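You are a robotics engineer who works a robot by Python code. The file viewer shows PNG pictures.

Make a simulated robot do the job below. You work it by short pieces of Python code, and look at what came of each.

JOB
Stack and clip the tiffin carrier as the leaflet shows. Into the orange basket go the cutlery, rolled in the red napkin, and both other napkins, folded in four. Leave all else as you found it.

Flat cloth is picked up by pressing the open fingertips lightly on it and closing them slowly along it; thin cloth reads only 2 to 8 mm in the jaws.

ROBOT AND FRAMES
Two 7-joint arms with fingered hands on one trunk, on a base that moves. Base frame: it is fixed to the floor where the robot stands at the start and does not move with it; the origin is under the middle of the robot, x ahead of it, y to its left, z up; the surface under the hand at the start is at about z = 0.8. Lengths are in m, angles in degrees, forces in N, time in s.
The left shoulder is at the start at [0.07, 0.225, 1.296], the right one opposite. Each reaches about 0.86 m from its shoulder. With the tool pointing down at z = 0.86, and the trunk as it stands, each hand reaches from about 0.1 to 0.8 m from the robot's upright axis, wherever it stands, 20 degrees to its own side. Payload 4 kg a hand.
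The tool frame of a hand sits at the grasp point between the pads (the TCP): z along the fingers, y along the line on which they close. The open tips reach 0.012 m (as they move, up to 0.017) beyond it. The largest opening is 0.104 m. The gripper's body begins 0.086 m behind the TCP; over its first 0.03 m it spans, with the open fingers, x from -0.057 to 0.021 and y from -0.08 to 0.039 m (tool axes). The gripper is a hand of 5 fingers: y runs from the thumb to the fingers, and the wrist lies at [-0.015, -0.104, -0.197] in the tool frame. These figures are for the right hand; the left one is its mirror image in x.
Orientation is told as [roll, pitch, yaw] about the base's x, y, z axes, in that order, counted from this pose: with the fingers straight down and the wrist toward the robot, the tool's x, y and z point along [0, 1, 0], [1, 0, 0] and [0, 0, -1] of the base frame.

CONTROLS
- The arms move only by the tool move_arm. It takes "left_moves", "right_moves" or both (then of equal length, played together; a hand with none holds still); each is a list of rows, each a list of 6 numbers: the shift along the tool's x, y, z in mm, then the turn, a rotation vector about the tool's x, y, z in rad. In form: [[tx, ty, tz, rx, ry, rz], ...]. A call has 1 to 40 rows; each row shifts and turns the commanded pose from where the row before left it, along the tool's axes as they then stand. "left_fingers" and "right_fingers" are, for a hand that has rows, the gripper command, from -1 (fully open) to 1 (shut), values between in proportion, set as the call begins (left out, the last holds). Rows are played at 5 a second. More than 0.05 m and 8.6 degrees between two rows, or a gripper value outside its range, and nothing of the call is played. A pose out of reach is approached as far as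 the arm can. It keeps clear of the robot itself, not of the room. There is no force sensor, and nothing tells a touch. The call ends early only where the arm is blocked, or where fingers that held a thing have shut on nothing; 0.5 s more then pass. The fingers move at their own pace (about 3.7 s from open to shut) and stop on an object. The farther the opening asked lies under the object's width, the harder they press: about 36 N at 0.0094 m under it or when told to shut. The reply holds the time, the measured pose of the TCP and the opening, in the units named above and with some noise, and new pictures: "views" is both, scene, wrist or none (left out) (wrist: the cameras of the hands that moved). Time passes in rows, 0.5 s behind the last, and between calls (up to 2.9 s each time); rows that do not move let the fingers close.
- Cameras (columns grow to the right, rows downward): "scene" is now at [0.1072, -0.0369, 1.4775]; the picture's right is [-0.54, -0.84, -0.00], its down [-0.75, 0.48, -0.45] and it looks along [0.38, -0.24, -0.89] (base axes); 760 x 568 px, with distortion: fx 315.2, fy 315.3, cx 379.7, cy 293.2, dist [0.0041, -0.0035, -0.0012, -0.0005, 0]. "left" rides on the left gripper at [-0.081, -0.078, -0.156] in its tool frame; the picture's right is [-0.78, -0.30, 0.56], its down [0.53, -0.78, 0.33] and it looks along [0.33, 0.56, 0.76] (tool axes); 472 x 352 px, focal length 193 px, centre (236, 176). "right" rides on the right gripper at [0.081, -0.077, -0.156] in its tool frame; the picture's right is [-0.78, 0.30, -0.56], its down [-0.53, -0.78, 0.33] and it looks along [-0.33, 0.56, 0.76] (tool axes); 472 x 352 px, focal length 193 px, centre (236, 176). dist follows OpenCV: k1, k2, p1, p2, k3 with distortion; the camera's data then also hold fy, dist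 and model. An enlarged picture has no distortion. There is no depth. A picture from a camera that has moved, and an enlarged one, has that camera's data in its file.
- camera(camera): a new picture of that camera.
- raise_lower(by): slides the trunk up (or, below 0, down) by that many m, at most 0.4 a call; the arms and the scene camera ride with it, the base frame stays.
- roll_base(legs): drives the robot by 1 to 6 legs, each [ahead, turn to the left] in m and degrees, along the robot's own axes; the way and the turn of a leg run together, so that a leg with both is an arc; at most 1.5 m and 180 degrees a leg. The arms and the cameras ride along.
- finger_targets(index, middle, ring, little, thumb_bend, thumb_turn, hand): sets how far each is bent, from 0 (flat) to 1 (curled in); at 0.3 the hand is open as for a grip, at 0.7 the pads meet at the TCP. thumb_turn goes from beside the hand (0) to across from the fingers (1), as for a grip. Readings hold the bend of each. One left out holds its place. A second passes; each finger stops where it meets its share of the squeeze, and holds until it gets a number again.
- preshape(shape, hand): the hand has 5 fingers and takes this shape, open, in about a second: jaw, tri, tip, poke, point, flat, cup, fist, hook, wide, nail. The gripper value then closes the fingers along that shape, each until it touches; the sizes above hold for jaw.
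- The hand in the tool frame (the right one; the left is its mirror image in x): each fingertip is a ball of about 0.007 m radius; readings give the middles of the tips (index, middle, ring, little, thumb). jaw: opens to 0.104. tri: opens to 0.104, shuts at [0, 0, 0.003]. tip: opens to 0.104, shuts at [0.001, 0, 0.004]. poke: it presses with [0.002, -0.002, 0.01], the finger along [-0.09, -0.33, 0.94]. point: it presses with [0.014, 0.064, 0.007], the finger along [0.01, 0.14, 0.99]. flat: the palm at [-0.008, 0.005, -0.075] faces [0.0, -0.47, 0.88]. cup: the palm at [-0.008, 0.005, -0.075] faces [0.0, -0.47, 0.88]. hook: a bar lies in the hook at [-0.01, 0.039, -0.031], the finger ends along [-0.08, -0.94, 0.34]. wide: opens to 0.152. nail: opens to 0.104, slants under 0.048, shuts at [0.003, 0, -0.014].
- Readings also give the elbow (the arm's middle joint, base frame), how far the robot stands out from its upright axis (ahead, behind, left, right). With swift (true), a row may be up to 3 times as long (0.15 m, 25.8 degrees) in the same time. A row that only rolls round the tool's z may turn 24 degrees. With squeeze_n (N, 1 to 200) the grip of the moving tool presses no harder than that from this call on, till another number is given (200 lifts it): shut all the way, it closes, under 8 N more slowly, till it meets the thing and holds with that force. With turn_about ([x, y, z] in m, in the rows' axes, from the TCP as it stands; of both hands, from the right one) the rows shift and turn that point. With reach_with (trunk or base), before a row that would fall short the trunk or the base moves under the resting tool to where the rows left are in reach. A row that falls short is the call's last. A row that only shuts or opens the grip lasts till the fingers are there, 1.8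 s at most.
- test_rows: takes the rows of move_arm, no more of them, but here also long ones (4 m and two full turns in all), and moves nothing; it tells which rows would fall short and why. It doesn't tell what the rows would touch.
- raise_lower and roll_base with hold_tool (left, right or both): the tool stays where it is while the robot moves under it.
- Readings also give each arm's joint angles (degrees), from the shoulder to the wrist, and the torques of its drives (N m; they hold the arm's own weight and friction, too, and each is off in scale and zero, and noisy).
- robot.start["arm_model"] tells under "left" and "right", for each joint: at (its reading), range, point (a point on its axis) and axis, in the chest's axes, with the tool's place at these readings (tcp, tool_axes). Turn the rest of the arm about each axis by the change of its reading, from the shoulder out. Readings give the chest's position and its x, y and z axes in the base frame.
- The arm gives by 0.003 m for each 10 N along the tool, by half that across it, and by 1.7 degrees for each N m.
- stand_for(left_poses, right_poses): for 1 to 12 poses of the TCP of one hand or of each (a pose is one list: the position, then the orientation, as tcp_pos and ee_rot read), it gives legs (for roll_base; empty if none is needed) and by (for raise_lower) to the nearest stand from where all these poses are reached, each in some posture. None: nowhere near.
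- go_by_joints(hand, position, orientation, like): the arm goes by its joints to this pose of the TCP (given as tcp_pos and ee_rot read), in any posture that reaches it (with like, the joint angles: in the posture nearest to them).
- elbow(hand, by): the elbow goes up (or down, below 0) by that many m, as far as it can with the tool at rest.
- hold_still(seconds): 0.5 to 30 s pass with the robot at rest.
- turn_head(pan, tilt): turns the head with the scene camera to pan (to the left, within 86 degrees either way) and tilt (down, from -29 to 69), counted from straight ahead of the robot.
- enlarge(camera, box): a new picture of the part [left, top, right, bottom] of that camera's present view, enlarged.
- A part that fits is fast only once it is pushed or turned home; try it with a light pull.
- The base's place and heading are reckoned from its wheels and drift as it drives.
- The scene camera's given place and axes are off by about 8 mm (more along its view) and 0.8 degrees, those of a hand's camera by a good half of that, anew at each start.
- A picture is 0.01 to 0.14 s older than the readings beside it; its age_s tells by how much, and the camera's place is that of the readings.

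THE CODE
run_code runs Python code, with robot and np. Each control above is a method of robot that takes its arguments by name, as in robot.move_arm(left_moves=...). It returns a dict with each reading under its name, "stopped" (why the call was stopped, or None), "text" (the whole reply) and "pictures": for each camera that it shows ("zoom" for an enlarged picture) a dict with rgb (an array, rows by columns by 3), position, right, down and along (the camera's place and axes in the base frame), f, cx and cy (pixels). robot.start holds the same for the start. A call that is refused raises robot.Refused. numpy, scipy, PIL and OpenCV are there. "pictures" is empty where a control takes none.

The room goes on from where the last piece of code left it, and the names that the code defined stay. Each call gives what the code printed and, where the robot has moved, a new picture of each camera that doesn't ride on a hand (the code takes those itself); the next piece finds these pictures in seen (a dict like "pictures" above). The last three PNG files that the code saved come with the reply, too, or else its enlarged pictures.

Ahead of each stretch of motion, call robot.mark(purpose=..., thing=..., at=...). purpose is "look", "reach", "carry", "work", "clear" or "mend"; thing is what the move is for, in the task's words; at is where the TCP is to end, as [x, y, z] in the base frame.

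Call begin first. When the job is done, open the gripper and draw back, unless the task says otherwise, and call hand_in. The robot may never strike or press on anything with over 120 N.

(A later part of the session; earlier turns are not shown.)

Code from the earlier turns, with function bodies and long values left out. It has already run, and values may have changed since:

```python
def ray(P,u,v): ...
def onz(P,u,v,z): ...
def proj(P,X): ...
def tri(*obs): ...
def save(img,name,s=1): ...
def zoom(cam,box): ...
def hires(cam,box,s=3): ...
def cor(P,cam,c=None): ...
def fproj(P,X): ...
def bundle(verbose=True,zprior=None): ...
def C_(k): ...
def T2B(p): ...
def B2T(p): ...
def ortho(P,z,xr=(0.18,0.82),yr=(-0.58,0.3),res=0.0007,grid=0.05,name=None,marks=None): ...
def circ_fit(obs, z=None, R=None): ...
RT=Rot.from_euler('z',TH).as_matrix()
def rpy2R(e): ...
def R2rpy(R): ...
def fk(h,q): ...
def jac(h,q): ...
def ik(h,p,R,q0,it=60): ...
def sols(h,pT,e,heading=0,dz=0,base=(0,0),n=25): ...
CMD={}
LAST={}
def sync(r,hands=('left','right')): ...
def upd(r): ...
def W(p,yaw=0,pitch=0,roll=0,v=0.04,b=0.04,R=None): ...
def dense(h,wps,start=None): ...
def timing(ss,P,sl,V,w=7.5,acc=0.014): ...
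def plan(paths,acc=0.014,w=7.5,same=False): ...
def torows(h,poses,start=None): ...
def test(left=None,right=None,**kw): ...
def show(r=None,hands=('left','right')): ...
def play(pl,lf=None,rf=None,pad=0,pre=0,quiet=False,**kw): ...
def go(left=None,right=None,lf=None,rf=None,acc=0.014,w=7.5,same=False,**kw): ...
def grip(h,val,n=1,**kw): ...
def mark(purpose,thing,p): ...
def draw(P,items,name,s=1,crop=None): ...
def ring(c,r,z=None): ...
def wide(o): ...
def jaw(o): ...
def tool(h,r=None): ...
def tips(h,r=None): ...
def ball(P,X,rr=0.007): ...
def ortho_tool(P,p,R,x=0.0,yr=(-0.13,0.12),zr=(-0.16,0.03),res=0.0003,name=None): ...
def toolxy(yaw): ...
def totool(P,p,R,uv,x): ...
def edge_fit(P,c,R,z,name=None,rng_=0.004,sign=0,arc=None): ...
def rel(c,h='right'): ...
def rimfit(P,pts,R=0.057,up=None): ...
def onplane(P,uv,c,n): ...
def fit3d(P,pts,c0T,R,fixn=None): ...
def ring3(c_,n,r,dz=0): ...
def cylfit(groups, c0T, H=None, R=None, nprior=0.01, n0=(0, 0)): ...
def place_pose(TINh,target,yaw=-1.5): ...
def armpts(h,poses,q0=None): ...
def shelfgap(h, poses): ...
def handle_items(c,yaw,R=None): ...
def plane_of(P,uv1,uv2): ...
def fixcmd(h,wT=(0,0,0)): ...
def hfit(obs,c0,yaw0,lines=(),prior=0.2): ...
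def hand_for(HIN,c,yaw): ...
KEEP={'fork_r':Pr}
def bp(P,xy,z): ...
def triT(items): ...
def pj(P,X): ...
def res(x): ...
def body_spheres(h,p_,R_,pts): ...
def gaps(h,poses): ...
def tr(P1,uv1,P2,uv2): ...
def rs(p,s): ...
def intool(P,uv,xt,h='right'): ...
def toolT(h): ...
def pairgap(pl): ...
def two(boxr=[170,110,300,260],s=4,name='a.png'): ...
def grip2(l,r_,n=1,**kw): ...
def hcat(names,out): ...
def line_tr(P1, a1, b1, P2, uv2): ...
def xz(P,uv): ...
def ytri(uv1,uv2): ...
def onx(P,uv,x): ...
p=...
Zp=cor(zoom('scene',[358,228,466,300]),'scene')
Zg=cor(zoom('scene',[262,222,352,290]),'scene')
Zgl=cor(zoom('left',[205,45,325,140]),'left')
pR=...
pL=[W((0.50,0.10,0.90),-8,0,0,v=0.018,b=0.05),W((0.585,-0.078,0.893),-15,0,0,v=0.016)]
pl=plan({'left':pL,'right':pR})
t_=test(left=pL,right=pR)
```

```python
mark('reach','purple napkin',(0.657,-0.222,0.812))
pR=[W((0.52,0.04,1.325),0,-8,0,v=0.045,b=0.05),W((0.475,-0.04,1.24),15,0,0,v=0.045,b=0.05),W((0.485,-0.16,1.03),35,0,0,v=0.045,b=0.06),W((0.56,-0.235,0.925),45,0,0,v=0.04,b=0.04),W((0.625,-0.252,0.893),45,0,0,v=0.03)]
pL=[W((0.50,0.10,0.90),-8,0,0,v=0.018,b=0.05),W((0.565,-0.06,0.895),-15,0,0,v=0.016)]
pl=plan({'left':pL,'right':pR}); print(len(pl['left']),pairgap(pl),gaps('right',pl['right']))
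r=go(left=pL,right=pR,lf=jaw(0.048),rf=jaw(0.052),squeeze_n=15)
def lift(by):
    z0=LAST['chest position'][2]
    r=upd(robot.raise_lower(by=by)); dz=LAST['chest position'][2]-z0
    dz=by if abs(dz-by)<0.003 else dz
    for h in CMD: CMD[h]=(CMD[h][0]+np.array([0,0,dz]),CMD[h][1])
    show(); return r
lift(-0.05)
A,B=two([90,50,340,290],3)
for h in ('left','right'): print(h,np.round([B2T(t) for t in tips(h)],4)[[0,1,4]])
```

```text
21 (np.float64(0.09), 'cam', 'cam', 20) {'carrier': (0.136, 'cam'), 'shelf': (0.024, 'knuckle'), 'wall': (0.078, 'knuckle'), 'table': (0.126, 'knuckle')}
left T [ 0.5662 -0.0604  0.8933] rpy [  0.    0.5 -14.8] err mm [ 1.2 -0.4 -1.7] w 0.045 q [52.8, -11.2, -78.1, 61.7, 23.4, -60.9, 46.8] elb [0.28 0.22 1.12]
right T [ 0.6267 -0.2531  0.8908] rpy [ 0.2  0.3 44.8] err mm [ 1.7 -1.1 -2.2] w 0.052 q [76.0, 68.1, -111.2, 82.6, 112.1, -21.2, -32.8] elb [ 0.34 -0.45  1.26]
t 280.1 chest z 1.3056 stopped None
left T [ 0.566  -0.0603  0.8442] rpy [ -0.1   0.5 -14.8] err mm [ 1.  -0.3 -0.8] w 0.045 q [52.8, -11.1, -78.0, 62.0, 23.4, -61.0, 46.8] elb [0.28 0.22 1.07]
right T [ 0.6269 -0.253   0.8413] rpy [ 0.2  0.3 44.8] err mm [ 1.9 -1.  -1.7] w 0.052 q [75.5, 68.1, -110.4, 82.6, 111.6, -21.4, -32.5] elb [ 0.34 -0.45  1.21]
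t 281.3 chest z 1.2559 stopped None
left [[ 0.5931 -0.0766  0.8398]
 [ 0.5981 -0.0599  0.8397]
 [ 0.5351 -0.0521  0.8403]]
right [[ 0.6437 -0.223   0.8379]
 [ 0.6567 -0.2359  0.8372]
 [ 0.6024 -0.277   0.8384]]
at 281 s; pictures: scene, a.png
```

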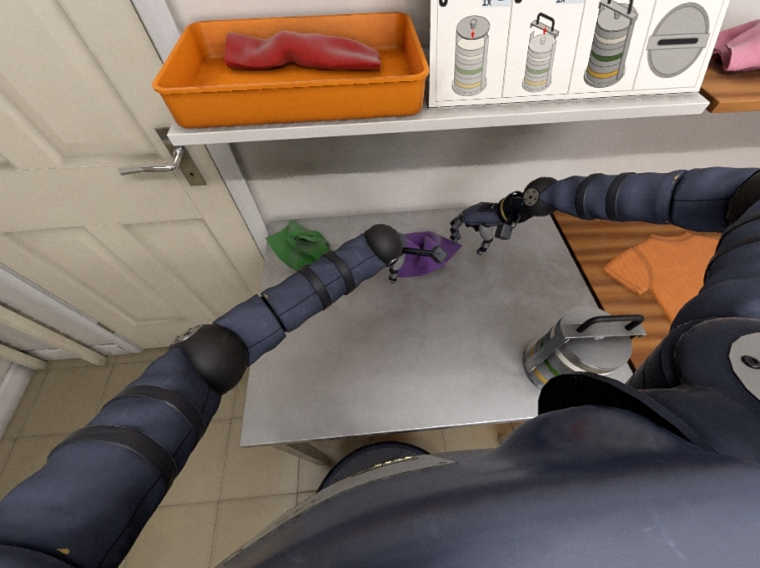

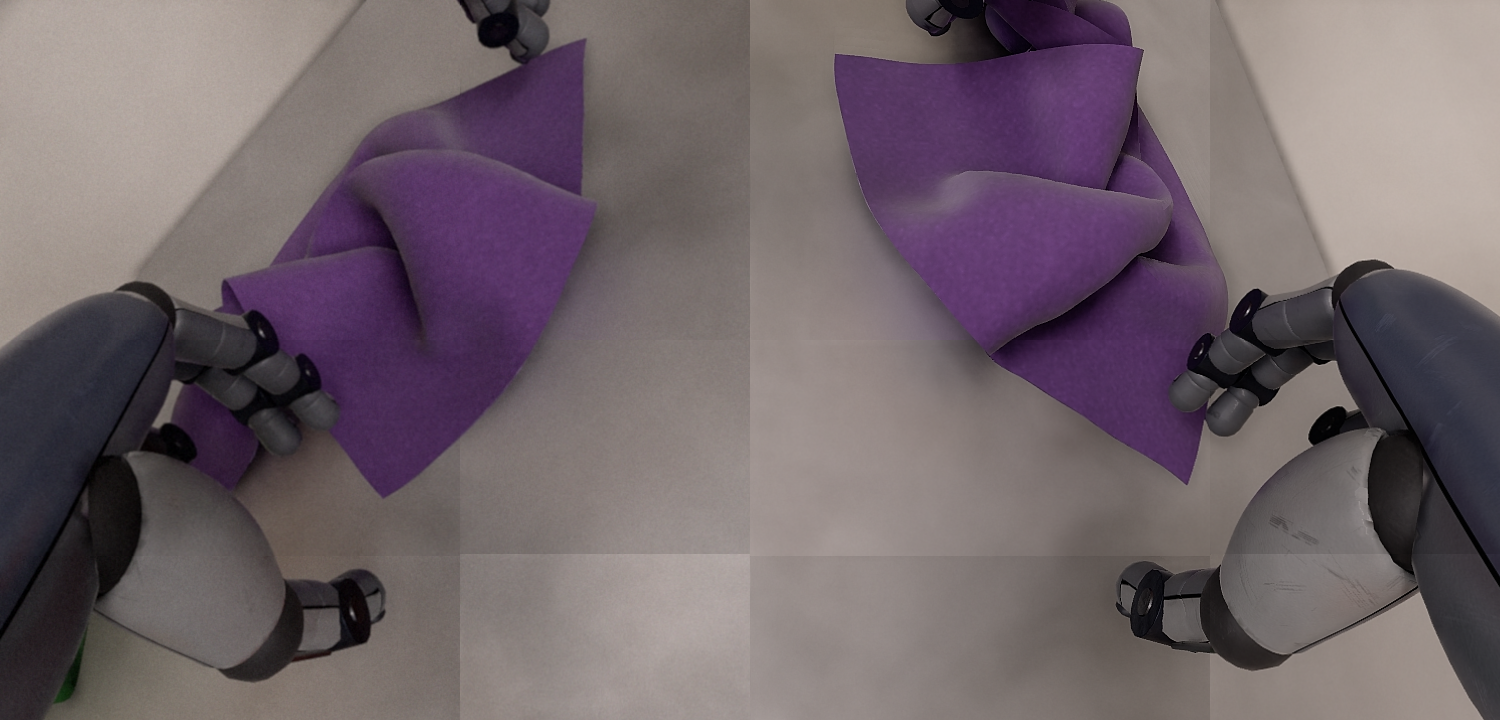

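```python
print('A',tr(A,(586,39),B,(437,485)),'C',tr(A,(384,497),B,(85,54)),'F',tr(A,(597,205),B,(238,355)),'peak',tr(A,(226,280),B,(392,49)))
# height of the left edge of C's sheet
e=np.array([[85,54],[180,64],[280,52],[392,49]],float); ee=np.array([np.interp(np.linspace(0,3,120),np.arange(4),e[:,i]) for i in (0,1)]).T
for u in [(360,465),(335,432)]: print(min([tr(A,u,B,v) for v in ee],key=lambda z:z[1]))
oa=ortho(A,0.802,xr=(0.54,0.72),yr=(-0.28,-0.02),res=0.0003,grid=0.02,name='b.png')
ob=ortho(B,0.802,xr=(0.54,0.72),yr=(-0.28,-0.02),res=0.0003,grid=0.02,name='c.png')
hcat(['b.png','c.png'],'d.png')
```

```text
A (array([ 0.6559, -0.2525,  0.8009]), np.float64(1.0)) C (array([ 0.5715, -0.0635,  0.8009]), np.float64(0.8)) F (array([ 0.5867, -0.1903,  0.8164]), np.float64(0.4)) peak (array([ 0.6774, -0.0773,  0.8433]), np.float64(0.3))
(array([ 0.5886, -0.0638,  0.8021]), np.float64(0.0))
(array([ 0.6064, -0.0646,  0.8051]), np.float64(0.1))
at 281 s; pictures: d.png
```

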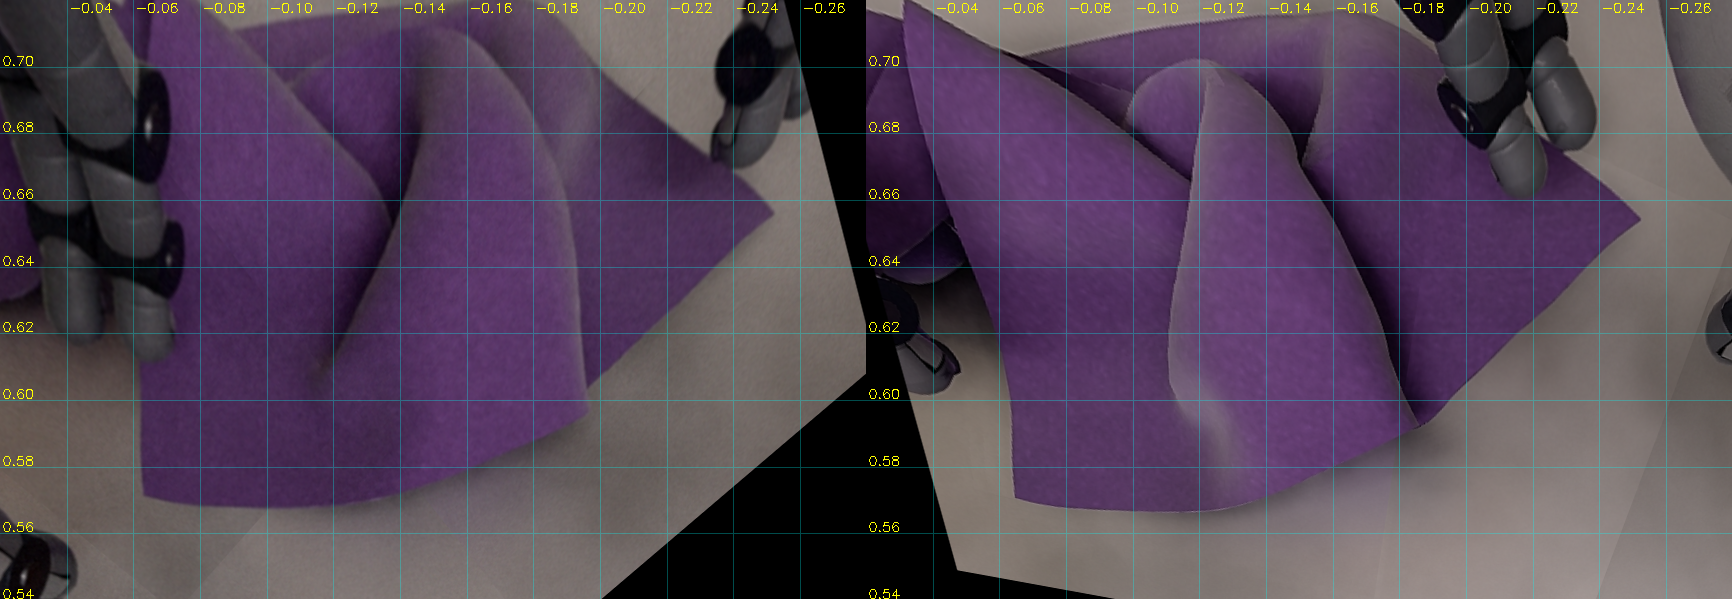

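```python
def dirv(yaw): return np.array([np.cos(np.radians(yaw)),np.sin(np.radians(yaw)),0])
cL=np.array([0.588,-0.090,0.8110]); yL=-18; cR=np.array([0.6495,-0.2145,0.8121]); yR=54
up_=np.array([0,0,1.])
pL=[W(cL+up_*0.024,yL,-0.6,v=0.012,b=0.008),W(cL,yL,-0.6,v=0.005)]
pR=[W(cR+up_*0.024,yR,-0.6,v=0.012,b=0.008),W(cR,yR,-0.6,v=0.005)]
qL=[W(cL+dirv(yL)*0.022,yL,-1.2,v=0.0027)]; qR=[W(cR+dirv(yR)*0.024,yR,-1.2,v=0.0027)]
pl=plan({'left':pL+qL,'right':pR+qR},acc=0.006); print(pairgap(pl),gaps('right',pl['right']))
t_=test(left=pL+qL,right=pR+qR)
assert 'every row is in reach' in t_['text']
r=go(left=pL,right=pR,lf=jaw(0.048),rf=jaw(0.052),acc=0.006)
for h in ('left','right'): print(h,np.round([B2T(t) for t in tips(h)],4)[[0,1,4]])
A,B=two([130,90,330,280],4)
```

```text
(np.float64(0.029), 'cam', 'cam', 17) {'carrier': (0.091, 'forearm'), 'shelf': (0.059, 'forearm'), 'wall': (0.077, 'knuckle'), 'table': (0.046, 'knuckle')}
17 rows: left hand would fall short: row 6, 7, 8, 9 (row 6: the arm would meet the robot's body; short by 0.005 m and 0.0 degrees; the last pose is in reach with the trunk moved by -0.15 m; with reach_with the robot looks for a place from which the rows are in reach)
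left fingertips at the last pose, as now bent (base frame): [[0.584, -0.279, 0.806], [0.594, -0.264, 0.806], [0.57, -0.229, 0.865], [0.575, -0.219, 0.871], [0.536, -0.237, 0.806]]
right fingertips at the last pose, as now bent (base frame): [[0.61, -0.337, 0.806], [0.621, -0.351, 0.806], [0.599, -0.389, 0.865], [0.605, -0.398, 0.871], [0.563, -0.385, 0.806]]
Traceback (most recent call last):
  File "code164", line 9, in <module>
    assert 'every row is in reach' in t_['text']
           ^^^^^^^^^^^^^^^^^^^^^^^^^^^^^^^^^^^^^
AssertionError
at 281 s; pictures: scene
```

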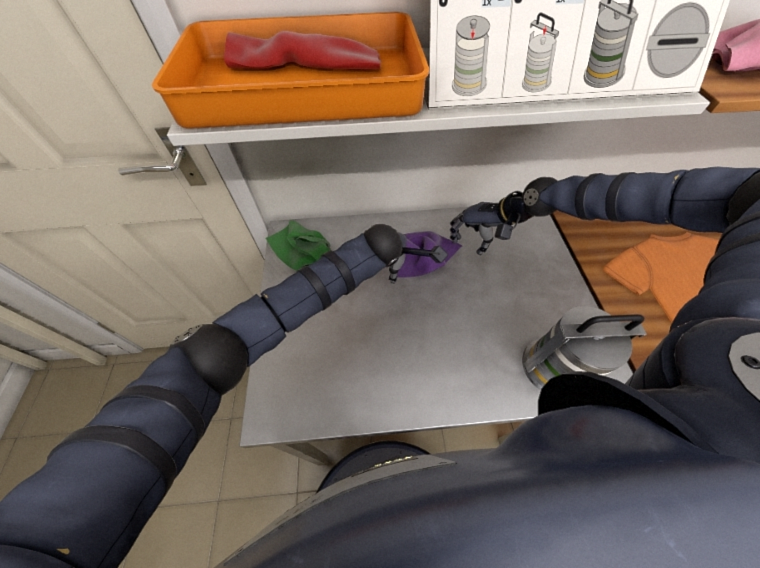

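```python
for yL_ in (-30,-45,-60):
    th=np.array([0.561,-0.075,0.811]) if yL_>-50 else np.array([0.568,-0.057,0.811])
    c=th+dirv(yL_)*0.031
    pL_=[W(c+up_*0.024,yL_,-0.6,v=0.012,b=0.008),W(c,yL_,-0.6,v=0.005),W(c+dirv(yL_)*0.022,yL_,-1.2,v=0.0027)]
    print(yL_,np.round(c,3)); t_=test(left=pL_)
```

```text
-30 [ 0.588 -0.09   0.811]
16 rows: left hand would fall short: row 7, 8 (row 7: the arm would meet the robot's body; short by 0.004 m and 0.0 degrees; the last pose is in reach with the trunk moved by -0.15 m; with reach_with the robot looks for a place from which the rows are in reach)
left fingertips at the last pose, as now bent (base frame): [[0.575, -0.287, 0.806], [0.588, -0.274, 0.806], [0.572, -0.235, 0.865], [0.58, -0.226, 0.871], [0.537, -0.236, 0.806]]
-45 [ 0.583 -0.097  0.811]
17 rows: left hand would fall short: row 8, 9 (row 8: the arm would meet the robot's body; short by 0.005 m and 0.0 degrees; the last pose is in reach with the trunk moved by -0.15 m; with reach_with the robot looks for a place from which the rows are in reach)
left fingertips at the last pose, as now bent (base frame): [[0.556, -0.298, 0.806], [0.572, -0.289, 0.806], [0.566, -0.248, 0.865], [0.576, -0.241, 0.871], [0.533, -0.239, 0.806]]
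-60 [ 0.583 -0.084  0.811]
19 rows: left hand would fall short: row 9, 10, 11 (row 9: the arm would meet the robot's body; short by 0.005 m and 0.0 degrees; the last pose is in reach with the trunk moved by -0.1 m; with reach_with the robot looks for a place from which the rows are in reach)
left fingertips at the last pose, as now bent (base frame): [[0.546, -0.289, 0.806], [0.564, -0.284, 0.806], [0.569, -0.242, 0.865], [0.581, -0.238, 0.871], [0.539, -0.225, 0.806]]
at 281 s; pictures: scene
```

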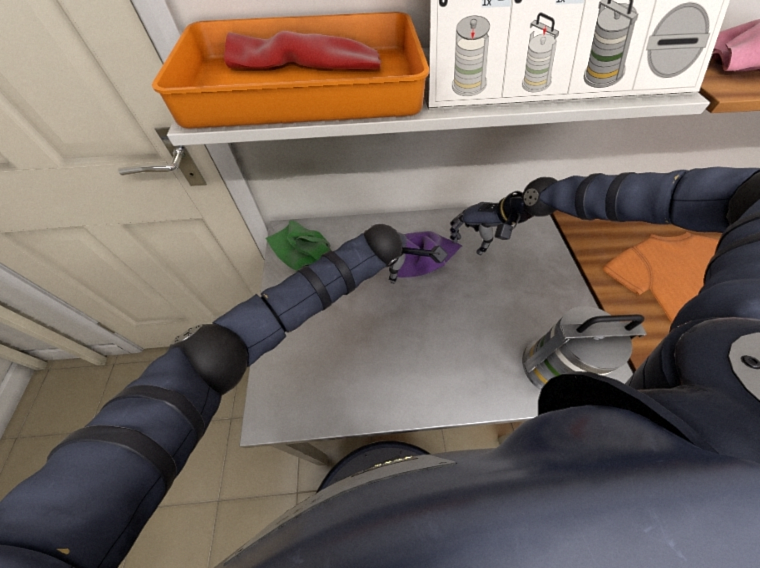

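```python
r=upd(robot.roll_base(legs=[[0,-15.3]],hold_tool='both'))
print(r['text'][:200]); show(); print(LAST['robot x, y, heading'], LAST['chest position'], LAST['chest axes'])
r=upd(robot.turn_head(pan=-3,tilt=58))
show()
A,B=two([90,50,340,290],3)
```

```text
time: 284.3
left_tcp_pos: [0.5296, -0.2101, 0.8435]
left_ee_rot: [-0.1, 0.2, -30.7]
left_width: 0.045
left_shape: tri
left_bend: [0.51, 0.52, 0.95, 0.97, 0.53, 1.0]
left_fingertips: [[-0.0088, 0.0304,
left T [ 0.5663 -0.0629  0.8435] rpy [ -0.1   0.2 -15.4] err mm [ 1.3 -2.9 -1.5] w 0.045 q [50.3, 9.0, -73.6, 80.6, 20.3, -68.2, 55.9] elb [0.33 0.26 1.05]
right T [ 0.6257 -0.2563  0.8402] rpy [ 0.2  0.2 44.5] err mm [ 0.7 -4.3 -2.8] w 0.052 q [76.0, 43.8, -107.5, 68.7, 114.3, -27.8, -36.4] elb [ 0.31 -0.44  1.19]
t 284.3 chest z 1.2546 stopped None
[-0.0021, -0.0016, -15.6] [0.0004, -0.0002, 1.2546] [[0.9631, -0.2692, -0.0003], [0.2692, 0.9631, -0.0001], [0.0003, 0.0, 1.0]]
left T [ 0.5665 -0.0626  0.8434] rpy [ -0.1   0.2 -15.4] err mm [ 1.5 -2.6 -1.6] w 0.045 q [50.3, 9.0, -73.6, 80.5, 20.3, -68.2, 55.8] elb [0.33 0.26 1.05]
right T [ 0.6256 -0.2563  0.8401] rpy [ 0.2  0.2 44.5] err mm [ 0.6 -4.3 -2.9] w 0.052 q [76.0, 43.9, -107.5, 68.8, 114.3, -27.7, -36.4] elb [ 0.31 -0.44  1.19]
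t 285.5 chest z 1.2546 stopped None
at 286 s; pictures: scene, a.png
```

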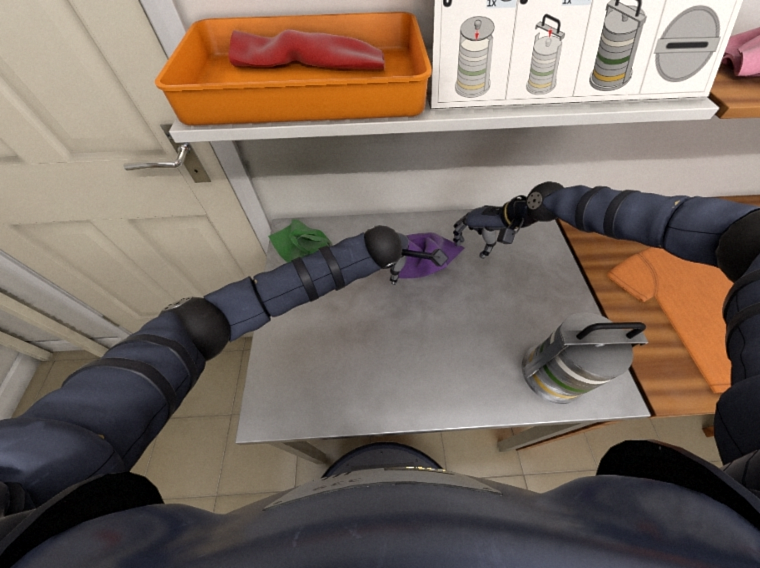

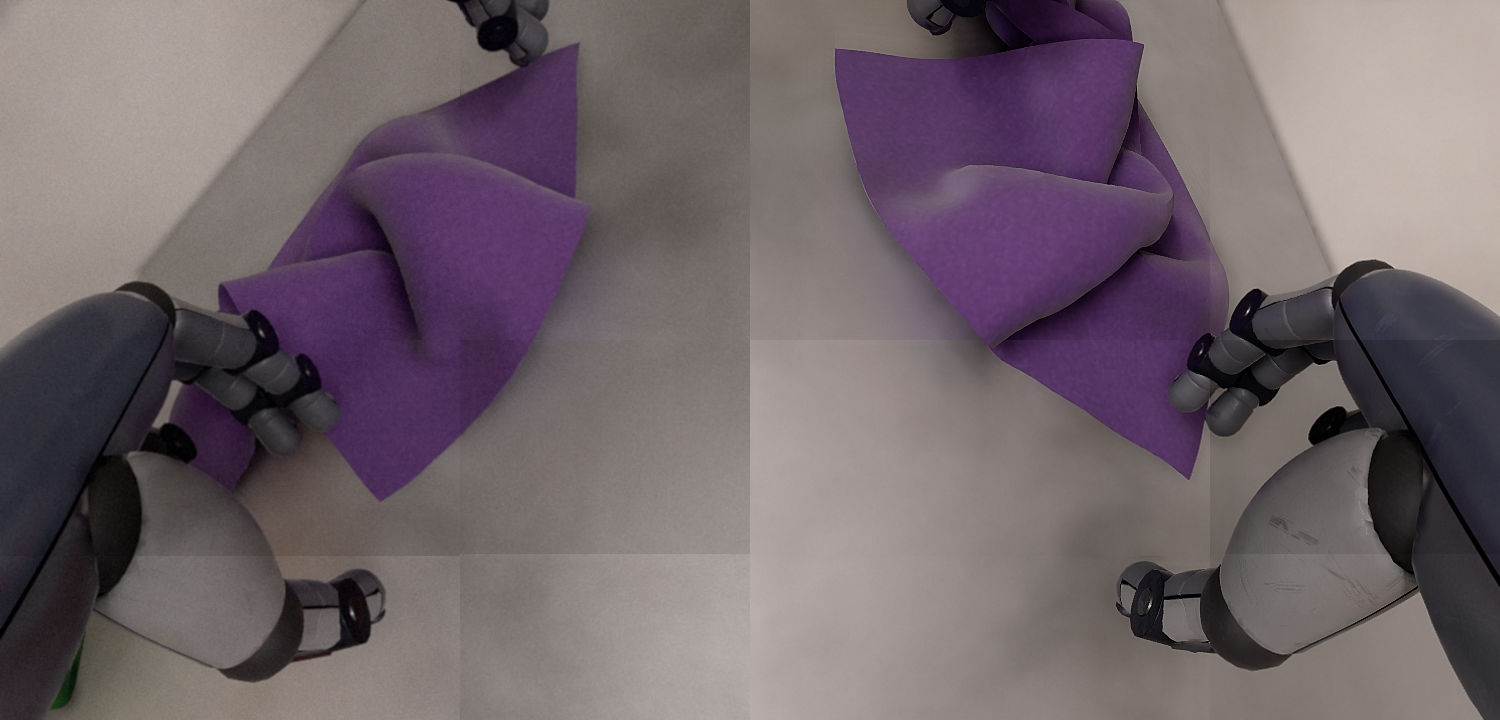

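```python
print('A',tr(A,(579,43),B,(440,479)),'C',tr(A,(380,500),B,(85,49)))
def setcmd(h,pT,yaw,pitch=0,roll=0):
    w=W(pT,yaw,pitch,roll)
    CMD[h]=(T2B(np.array(pT,float)), RT@rpy2R((roll,pitch,yaw)))
print(np.round(CMD['left'][1],3)); print(np.round(RT@rpy2R((0,0,-15)),3))
setcmd('left',(0.5655,-0.0625,0.8445),-15.4); setcmd('right',(0.6245,-0.2558,0.842),44.6)
show()
```

```text
A (array([ 0.6567, -0.254 ,  0.8   ]), np.float64(1.1)) C (array([ 0.5719, -0.0644,  0.8005]), np.float64(1.6))
[[ 0.505  0.863  0.   ]
 [ 0.863 -0.505  0.   ]
 [ 0.     0.    -1.   ]]
[[ 0.505  0.863  0.   ]
 [ 0.863 -0.505  0.   ]
 [ 0.     0.    -1.   ]]
left T [ 0.5665 -0.0626  0.8434] rpy [ -0.1   0.2 -15.4] err mm [ 1.  -0.1 -1.1] w 0.045 q [50.3, 9.0, -73.6, 80.5, 20.3, -68.2, 55.8] elb [0.33 0.26 1.05]
right T [ 0.6256 -0.2563  0.8401] rpy [ 0.2  0.2 44.5] err mm [ 1.1 -0.5 -1.9] w 0.052 q [76.0, 43.9, -107.5, 68.8, 114.3, -27.7, -36.4] elb [ 0.31 -0.44  1.19]
t 285.5 chest z 1.2546 stopped None
at 286 s; pictures: none, as the robot has not moved
```

```python
cL=np.array([0.5885,-0.091,0.8112]); yL=-18; cR=np.array([0.6508,-0.2163,0.8121]); yR=54
pL=[W(cL+up_*0.024,yL,-0.6,v=0.012,b=0.008),W(cL,yL,-0.6,v=0.005)]
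pR=[W(cR+up_*0.024,yR,-0.6,v=0.012,b=0.008),W(cR,yR,-0.6,v=0.005)]
qL=[W(cL+dirv(yL)*0.022,yL,-1.2,v=0.0027)]; qR=[W(cR+dirv(yR)*0.024,yR,-1.2,v=0.0027)]
pl=plan({'left':pL+qL,'right':pR+qR},acc=0.006); print(pairgap(pl),gaps('right',pl['right']),gaps('left',pl['left']))
t_=test(left=pL+qL,right=pR+qR)
assert 'every row is in reach' in t_['text']
r=go(left=pL,right=pR,lf=jaw(0.048),rf=jaw(0.052),acc=0.006)
for h in ('left','right'): print(h,np.round([B2T(t) for t in tips(h)],4)[[0,1,4]])
A,B=two([130,90,330,280],4)
```

```text
(np.float64(0.03), 'cam', 'cam', 17) {'carrier': (0.056, 'forearm'), 'shelf': (0.073, 'forearm'), 'wall': (0.076, 'knuckle'), 'table': (0.046, 'knuckle')} {'carrier': (0.197, 'cam'), 'shelf': (0.125, 'forearm'), 'wall': (0.142, 'knuckle'), 'table': (0.045, 'knuckle')}
17 rows: every row is in reach
left fingertips at the last pose, as now bent (base frame): [[0.583, -0.28, 0.807], [0.593, -0.265, 0.807], [0.569, -0.23, 0.866], [0.575, -0.22, 0.872], [0.536, -0.238, 0.807]]
right fingertips at the last pose, as now bent (base frame): [[0.611, -0.338, 0.807], [0.622, -0.352, 0.807], [0.6, -0.391, 0.866], [0.606, -0.4, 0.872], [0.564, -0.387, 0.807]]
left T [ 0.5893 -0.0913  0.8123] rpy [  0.1  -0.4 -17.8] err mm [ 0.8 -0.3  1.1] w 0.0455 q [50.4, 2.0, -74.2, 66.1, 19.9, -59.3, 51.9] elb [0.33 0.22 1.05]
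right T [ 0.6516 -0.2164  0.8119] rpy [ 0.2 -0.4 53.7] err mm [ 0.8 -0.1 -0.2] w 0.052 q [68.0, 32.8, -96.6, 51.6, 120.6, -36.6, -56.0] elb [ 0.33 -0.39  1.14]
t 287.9 chest z 1.2547 stopped None
left [[ 0.6156 -0.109   0.8083]
 [ 0.6215 -0.0926  0.8083]
 [ 0.5589 -0.0816  0.8079]]
right [[ 0.6636 -0.1842  0.8089]
 [ 0.6785 -0.195   0.8082]
 [ 0.6311 -0.2439  0.8086]]
at 288 s; pictures: scene, a.png
```

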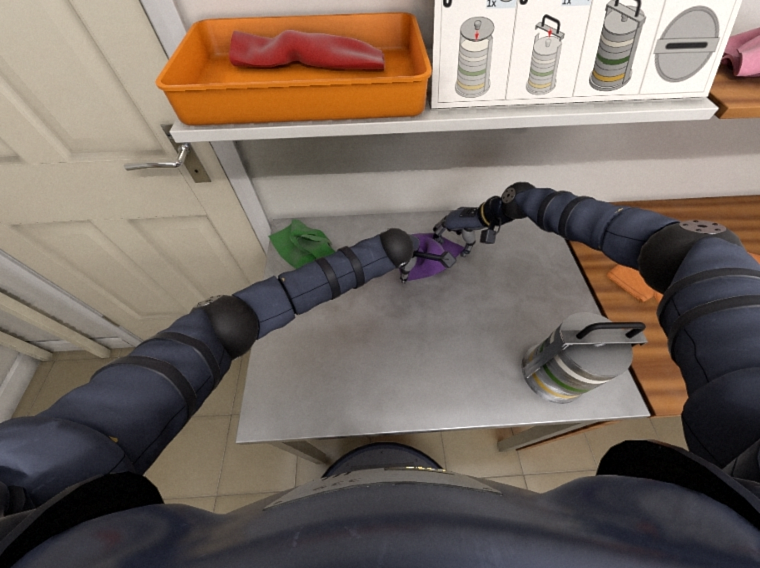

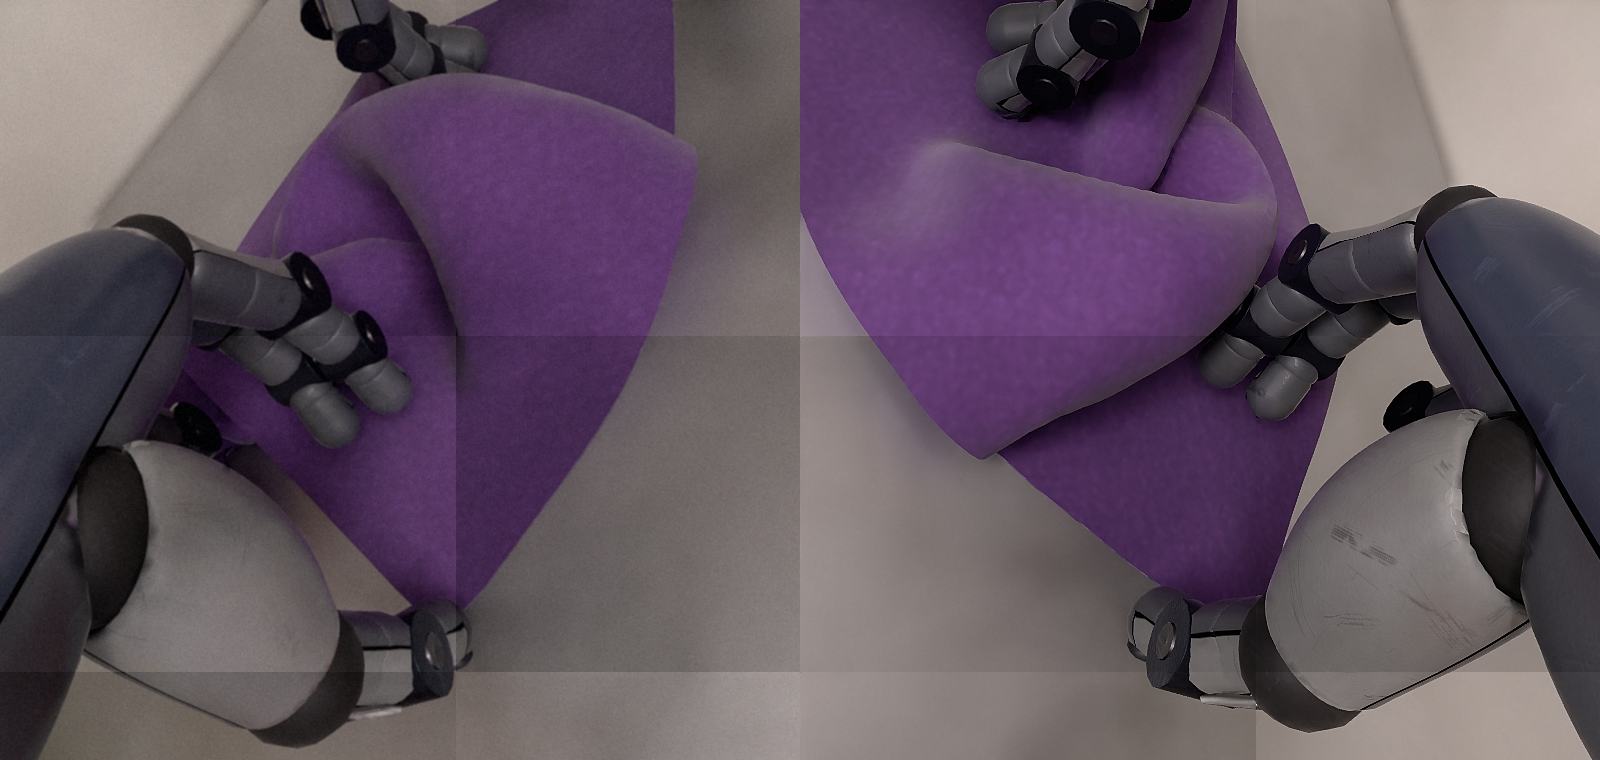

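```python
r=go(left=qL,right=qR,lf=1,rf=1,squeeze_n=15,pad=3)
for h in ('left','right'): print(h,np.round([B2T(t) for t in tips(h)],4)[[0,1,4]], LAST[h+'_fingertips'])
A,B=two([130,90,330,280],4)
```

```text
left T [ 0.6087 -0.0988  0.8128] rpy [ -0.1  -1.1 -18. ] err mm [-0.7 -1.   1.6] w 0.0 q [51.8, -0.9, -73.4, 59.6, 20.9, -55.8, 49.6] elb [0.33 0.2  1.06]
right T [ 0.6657 -0.1967  0.8136] rpy [ 0.  -1.  54.1] err mm [0.8 0.2 1.5] w 0.0 q [67.7, 28.7, -94.9, 46.8, 120.7, -37.9, -57.3] elb [ 0.34 -0.37  1.14]
t 290.8 chest z 1.2546 stopped None
left [[ 0.6068 -0.108   0.8085]
 [ 0.6116 -0.0873  0.8107]
 [ 0.6015 -0.0956  0.809 ]] [[-0.0094, 0.0009, 0.0043], [0.0118, -0.0009, 0.0021], [0.0248, -0.0075, -0.06], [0.0356, -0.007, -0.0674], [0.0008, -0.0079, 0.0036]]
right [[ 0.6597 -0.1909  0.8094]
 [ 0.6764 -0.2005  0.8093]
 [ 0.6602 -0.2052  0.8091]] [[0.0083, 0.0011, 0.0042], [-0.0109, 0.0031, 0.0044], [-0.0252, -0.0074, -0.0579], [-0.0362, -0.0081, -0.0657], [-0.0005, -0.0102, 0.0043]]
at 291 s; pictures: scene, a.png
```

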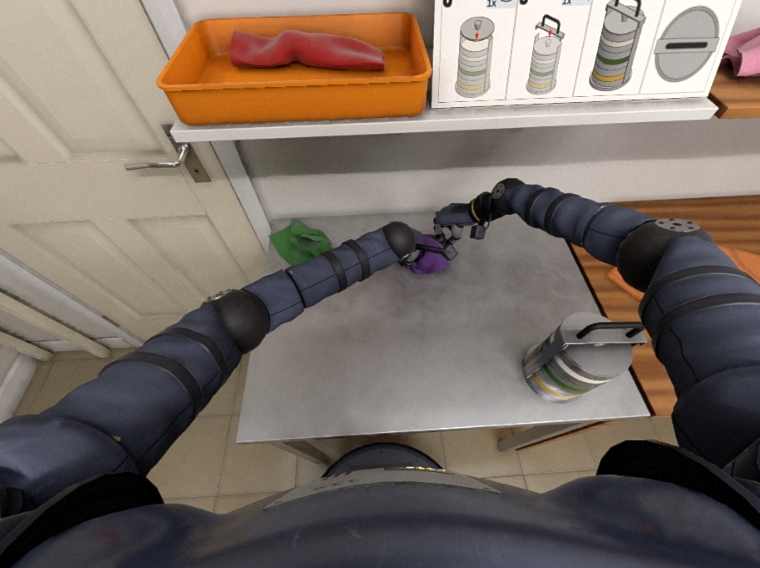

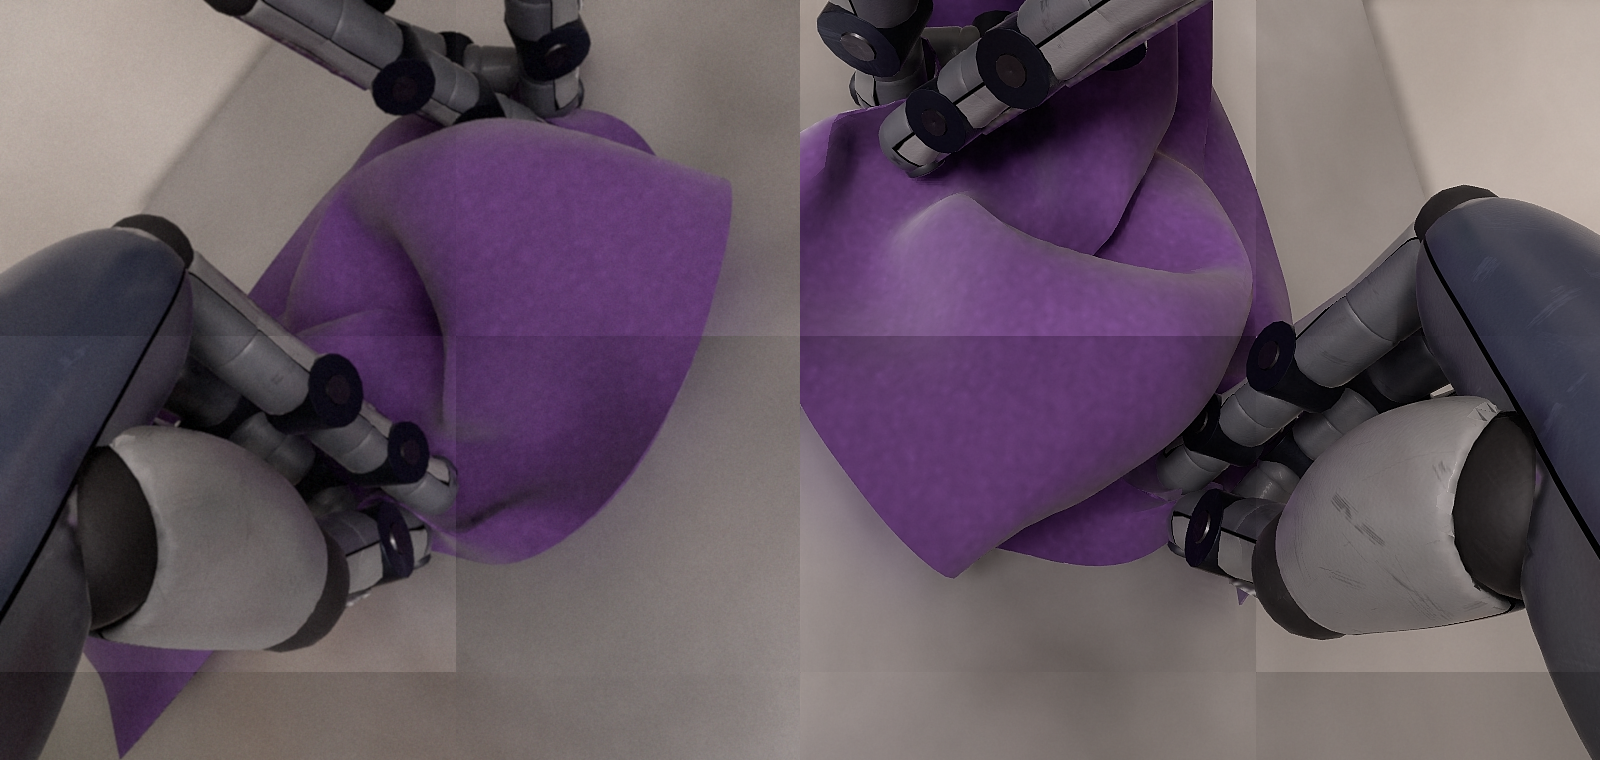

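```python
mark('work','purple napkin',(0.48,-0.17,1.12))
pL=[W((0.603,-0.094,0.835),-18,-1,v=0.008,b=0.01),W((0.565,-0.04,0.885),-16,0,v=0.016)]
pR=[W((0.66,-0.199,0.835),54,-1,v=0.008,b=0.01),W((0.59,-0.21,0.885),38,0,v=0.016)]
pl=plan({'left':pL,'right':pR},acc=0.008); print(pairgap(pl),gaps('right',pl['right']))
r=go(left=pL,right=pR,acc=0.008)
for h in ('left','right'): print(h, LAST[h+'_fingertips'])
A,B=two([60,40,340,300],3)
Ps=cor(hires('scene',[330,190,520,320],5),'scene'); save(Ps['rgb'],'c.png',1.3)
```

```text
(np.float64(0.031), 'cam', 'cam', 0) {'carrier': (0.055, 'forearm'), 'shelf': (0.062, 'forearm'), 'wall': (0.077, 'knuckle'), 'table': (0.05, 'knuckle')}
left T [ 0.5659 -0.0409  0.8842] rpy [  0.1   0.2 -15.9] err mm [ 0.9 -0.9 -0.8] w 0.0 q [52.7, 13.3, -71.5, 88.0, 24.2, -72.9, 54.1] elb [0.33 0.28 1.06]
right T [ 0.5911 -0.2107  0.8837] rpy [ 0.3  0.2 37.8] err mm [ 1.1 -0.7 -1.3] w 0.0 q [90.4, 45.4, -122.4, 88.6, 84.0, -21.3, 10.6] elb [ 0.31 -0.45  1.25]
t 293.5 chest z 1.2551 stopped None
left [[-0.0081, 0.0014, 0.0044], [0.0122, -0.002, 0.0015], [0.0254, -0.0036, -0.0663], [0.0367, -0.0055, -0.071], [0.0031, -0.0075, 0.0028]]
right [[0.0083, 0.0024, 0.0036], [-0.0097, 0.0008, 0.0038], [-0.0246, -0.0047, -0.0658], [-0.036, -0.0054, -0.0719], [-0.0006, -0.0092, 0.0027]]
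at 294 s; pictures: scene, a.png, c.png
```

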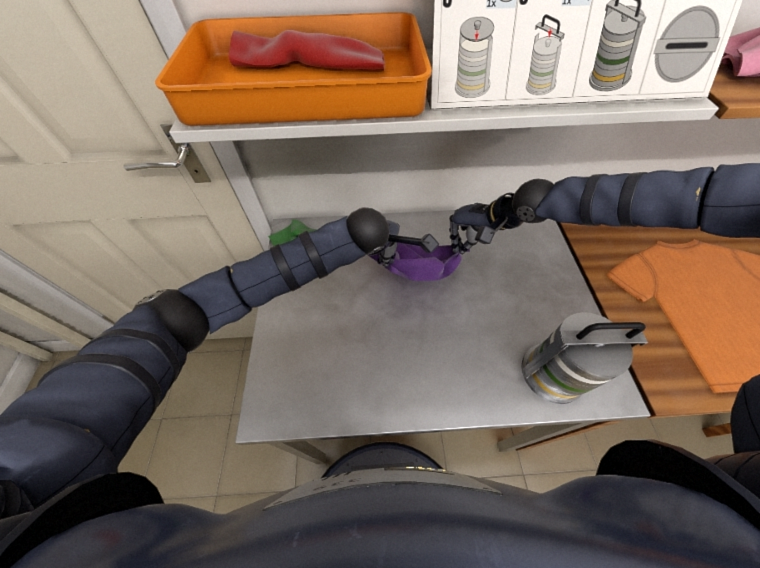

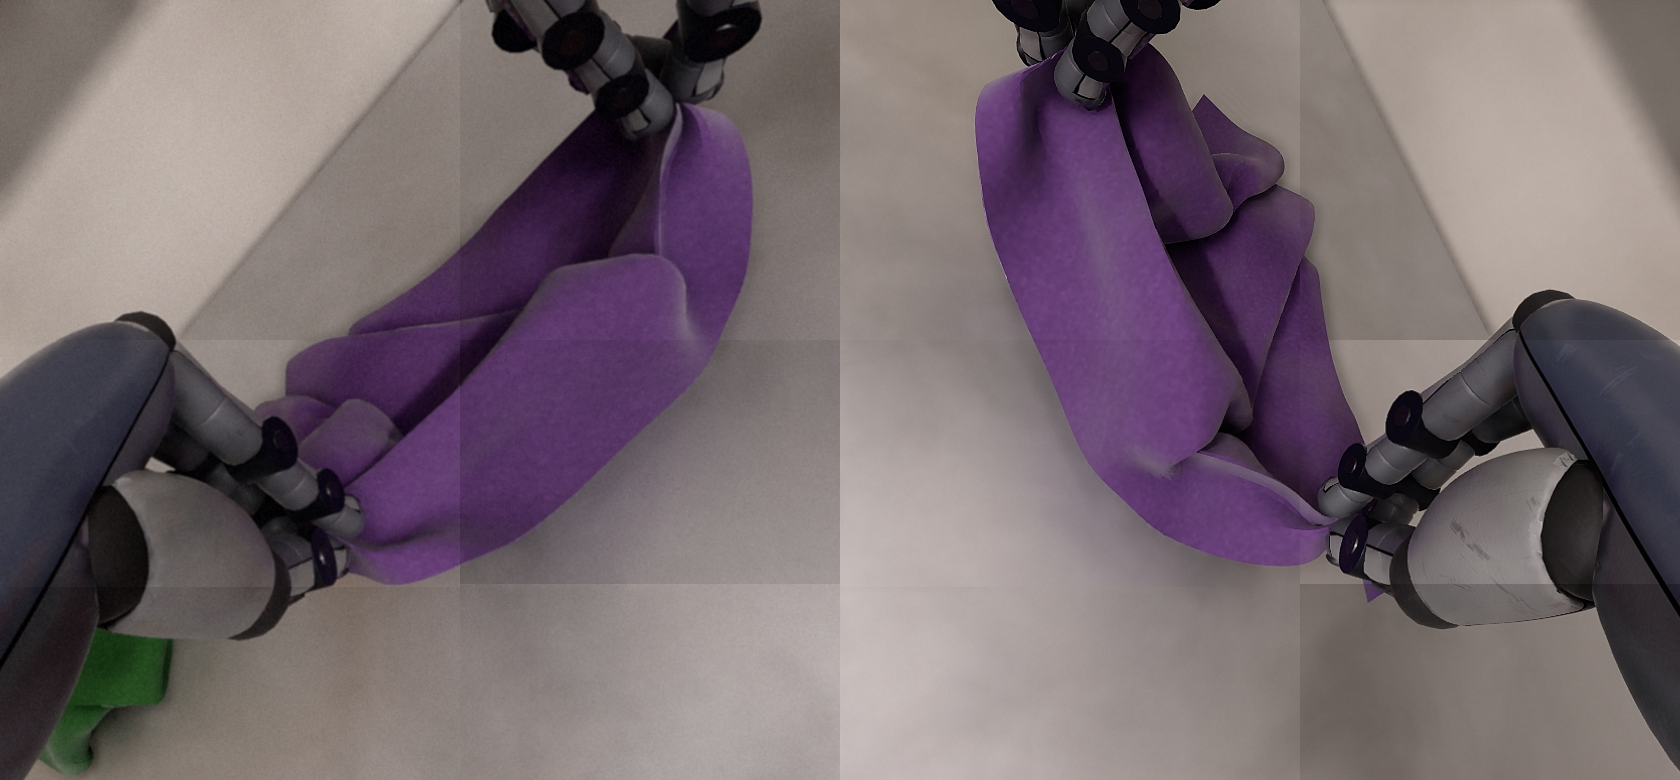

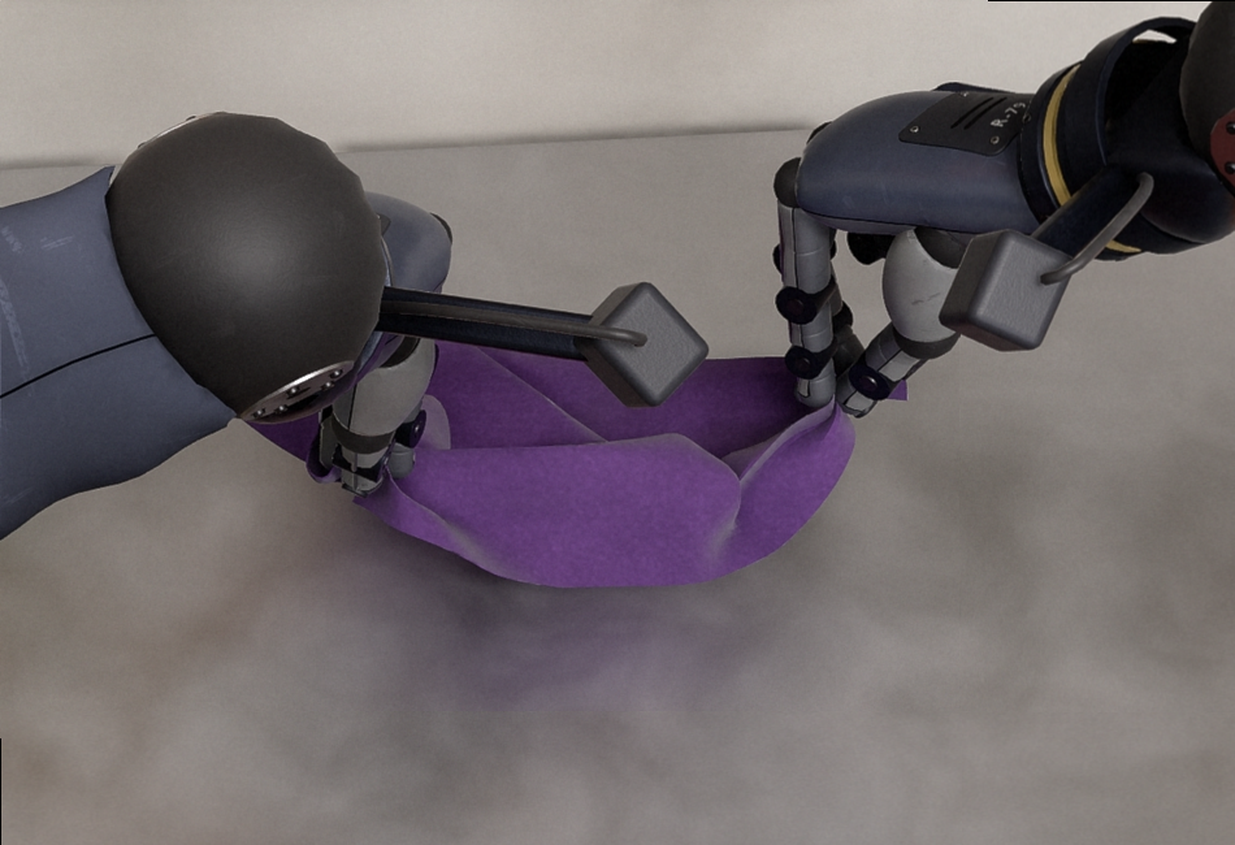

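```python
pL=[W((0.515,0.015,0.96),-14,0,v=0.03,b=0.04),W((0.485,0.05,1.04),-12,0,v=0.03,b=0.04),W((0.48,0.058,1.125),-12,0,v=0.03)]
pR=[W((0.52,-0.182,0.96),24,0,v=0.03,b=0.04),W((0.485,-0.16,1.04),16,0,v=0.03,b=0.04),W((0.48,-0.157,1.125),14,0,v=0.03)]
pl=plan({'left':pL,'right':pR},acc=0.008,same=True); print(pairgap(pl),gaps('right',pl['right']),gaps('left',pl['left']))
print([round(float(np.linalg.norm(a[0]-b[0])),3) for a,b in zip(pl['left'],pl['right'])])
t_=test(left=pL,right=pR)
assert 'every row is in reach' in t_['text']
r=go(left=pL,right=pR,acc=0.008,same=True)
for h in ('left','right'): print(h, LAST[h+'_fingertips'])
A,B=two([20,20,360,340],2)
Ps=cor(hires('scene',[270,140,520,370],4),'scene'); save(Ps['rgb'],'c.png',1.2)
```

```text
(np.float64(0.042), 'cam', 'cam', 7) {'carrier': (0.115, 'forearm'), 'shelf': (0.03, 'knuckle'), 'wall': (0.155, 'knuckle'), 'table': (0.121, 'knuckle')} {'carrier': (0.232, 'cam'), 'shelf': (0.031, 'knuckle'), 'wall': (0.189, 'knuckle'), 'table': (0.121, 'knuckle')}
[0.173, 0.176, 0.18, 0.187, 0.194, 0.2, 0.204, 0.208, 0.211, 0.213, 0.214, 0.215, 0.215]
12 rows: every row is in reach
left fingertips at the last pose, as now bent (base frame): [[0.476, -0.079, 1.12], [0.483, -0.06, 1.122], [0.487, -0.047, 1.19], [0.491, -0.036, 1.195], [0.474, -0.065, 1.121]]
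right fingertips at the last pose, as now bent (base frame): [[0.426, -0.27, 1.12], [0.425, -0.289, 1.12], [0.418, -0.304, 1.19], [0.417, -0.316, 1.195], [0.415, -0.279, 1.121]]
left T [0.4811 0.0577 1.1244] rpy [ -0.2   0.  -12. ] err mm [ 1.1 -0.3 -0.6] w 0.0 q [75.4, 30.4, -60.5, 122.4, 54.0, -102.6, 64.9] elb [0.36 0.37 1.19]
right T [ 0.4823 -0.1571  1.124 ] rpy [ 0.2  0.2 13.9] err mm [ 2.3 -0.1 -1. ] w 0.0 q [114.7, 53.8, -104.5, 126.5, 72.4, -67.1, 64.0] elb [ 0.26 -0.48  1.34]
t 296.7 chest z 1.2537 stopped None
left [[-0.0094, 0.0006, 0.0038], [0.012, -0.0017, 0.0013], [0.0254, -0.0036, -0.0663], [0.0367, -0.0055, -0.071], [0.0017, -0.0051, 0.0032]]
right [[0.0083, 0.0024, 0.0036], [-0.0097, 0.0008, 0.0038], [-0.0246, -0.0047, -0.0658], [-0.036, -0.0054, -0.0719], [-0.0006, -0.0092, 0.0027]]
at 298 s; pictures: scene, a.png, c.png
```

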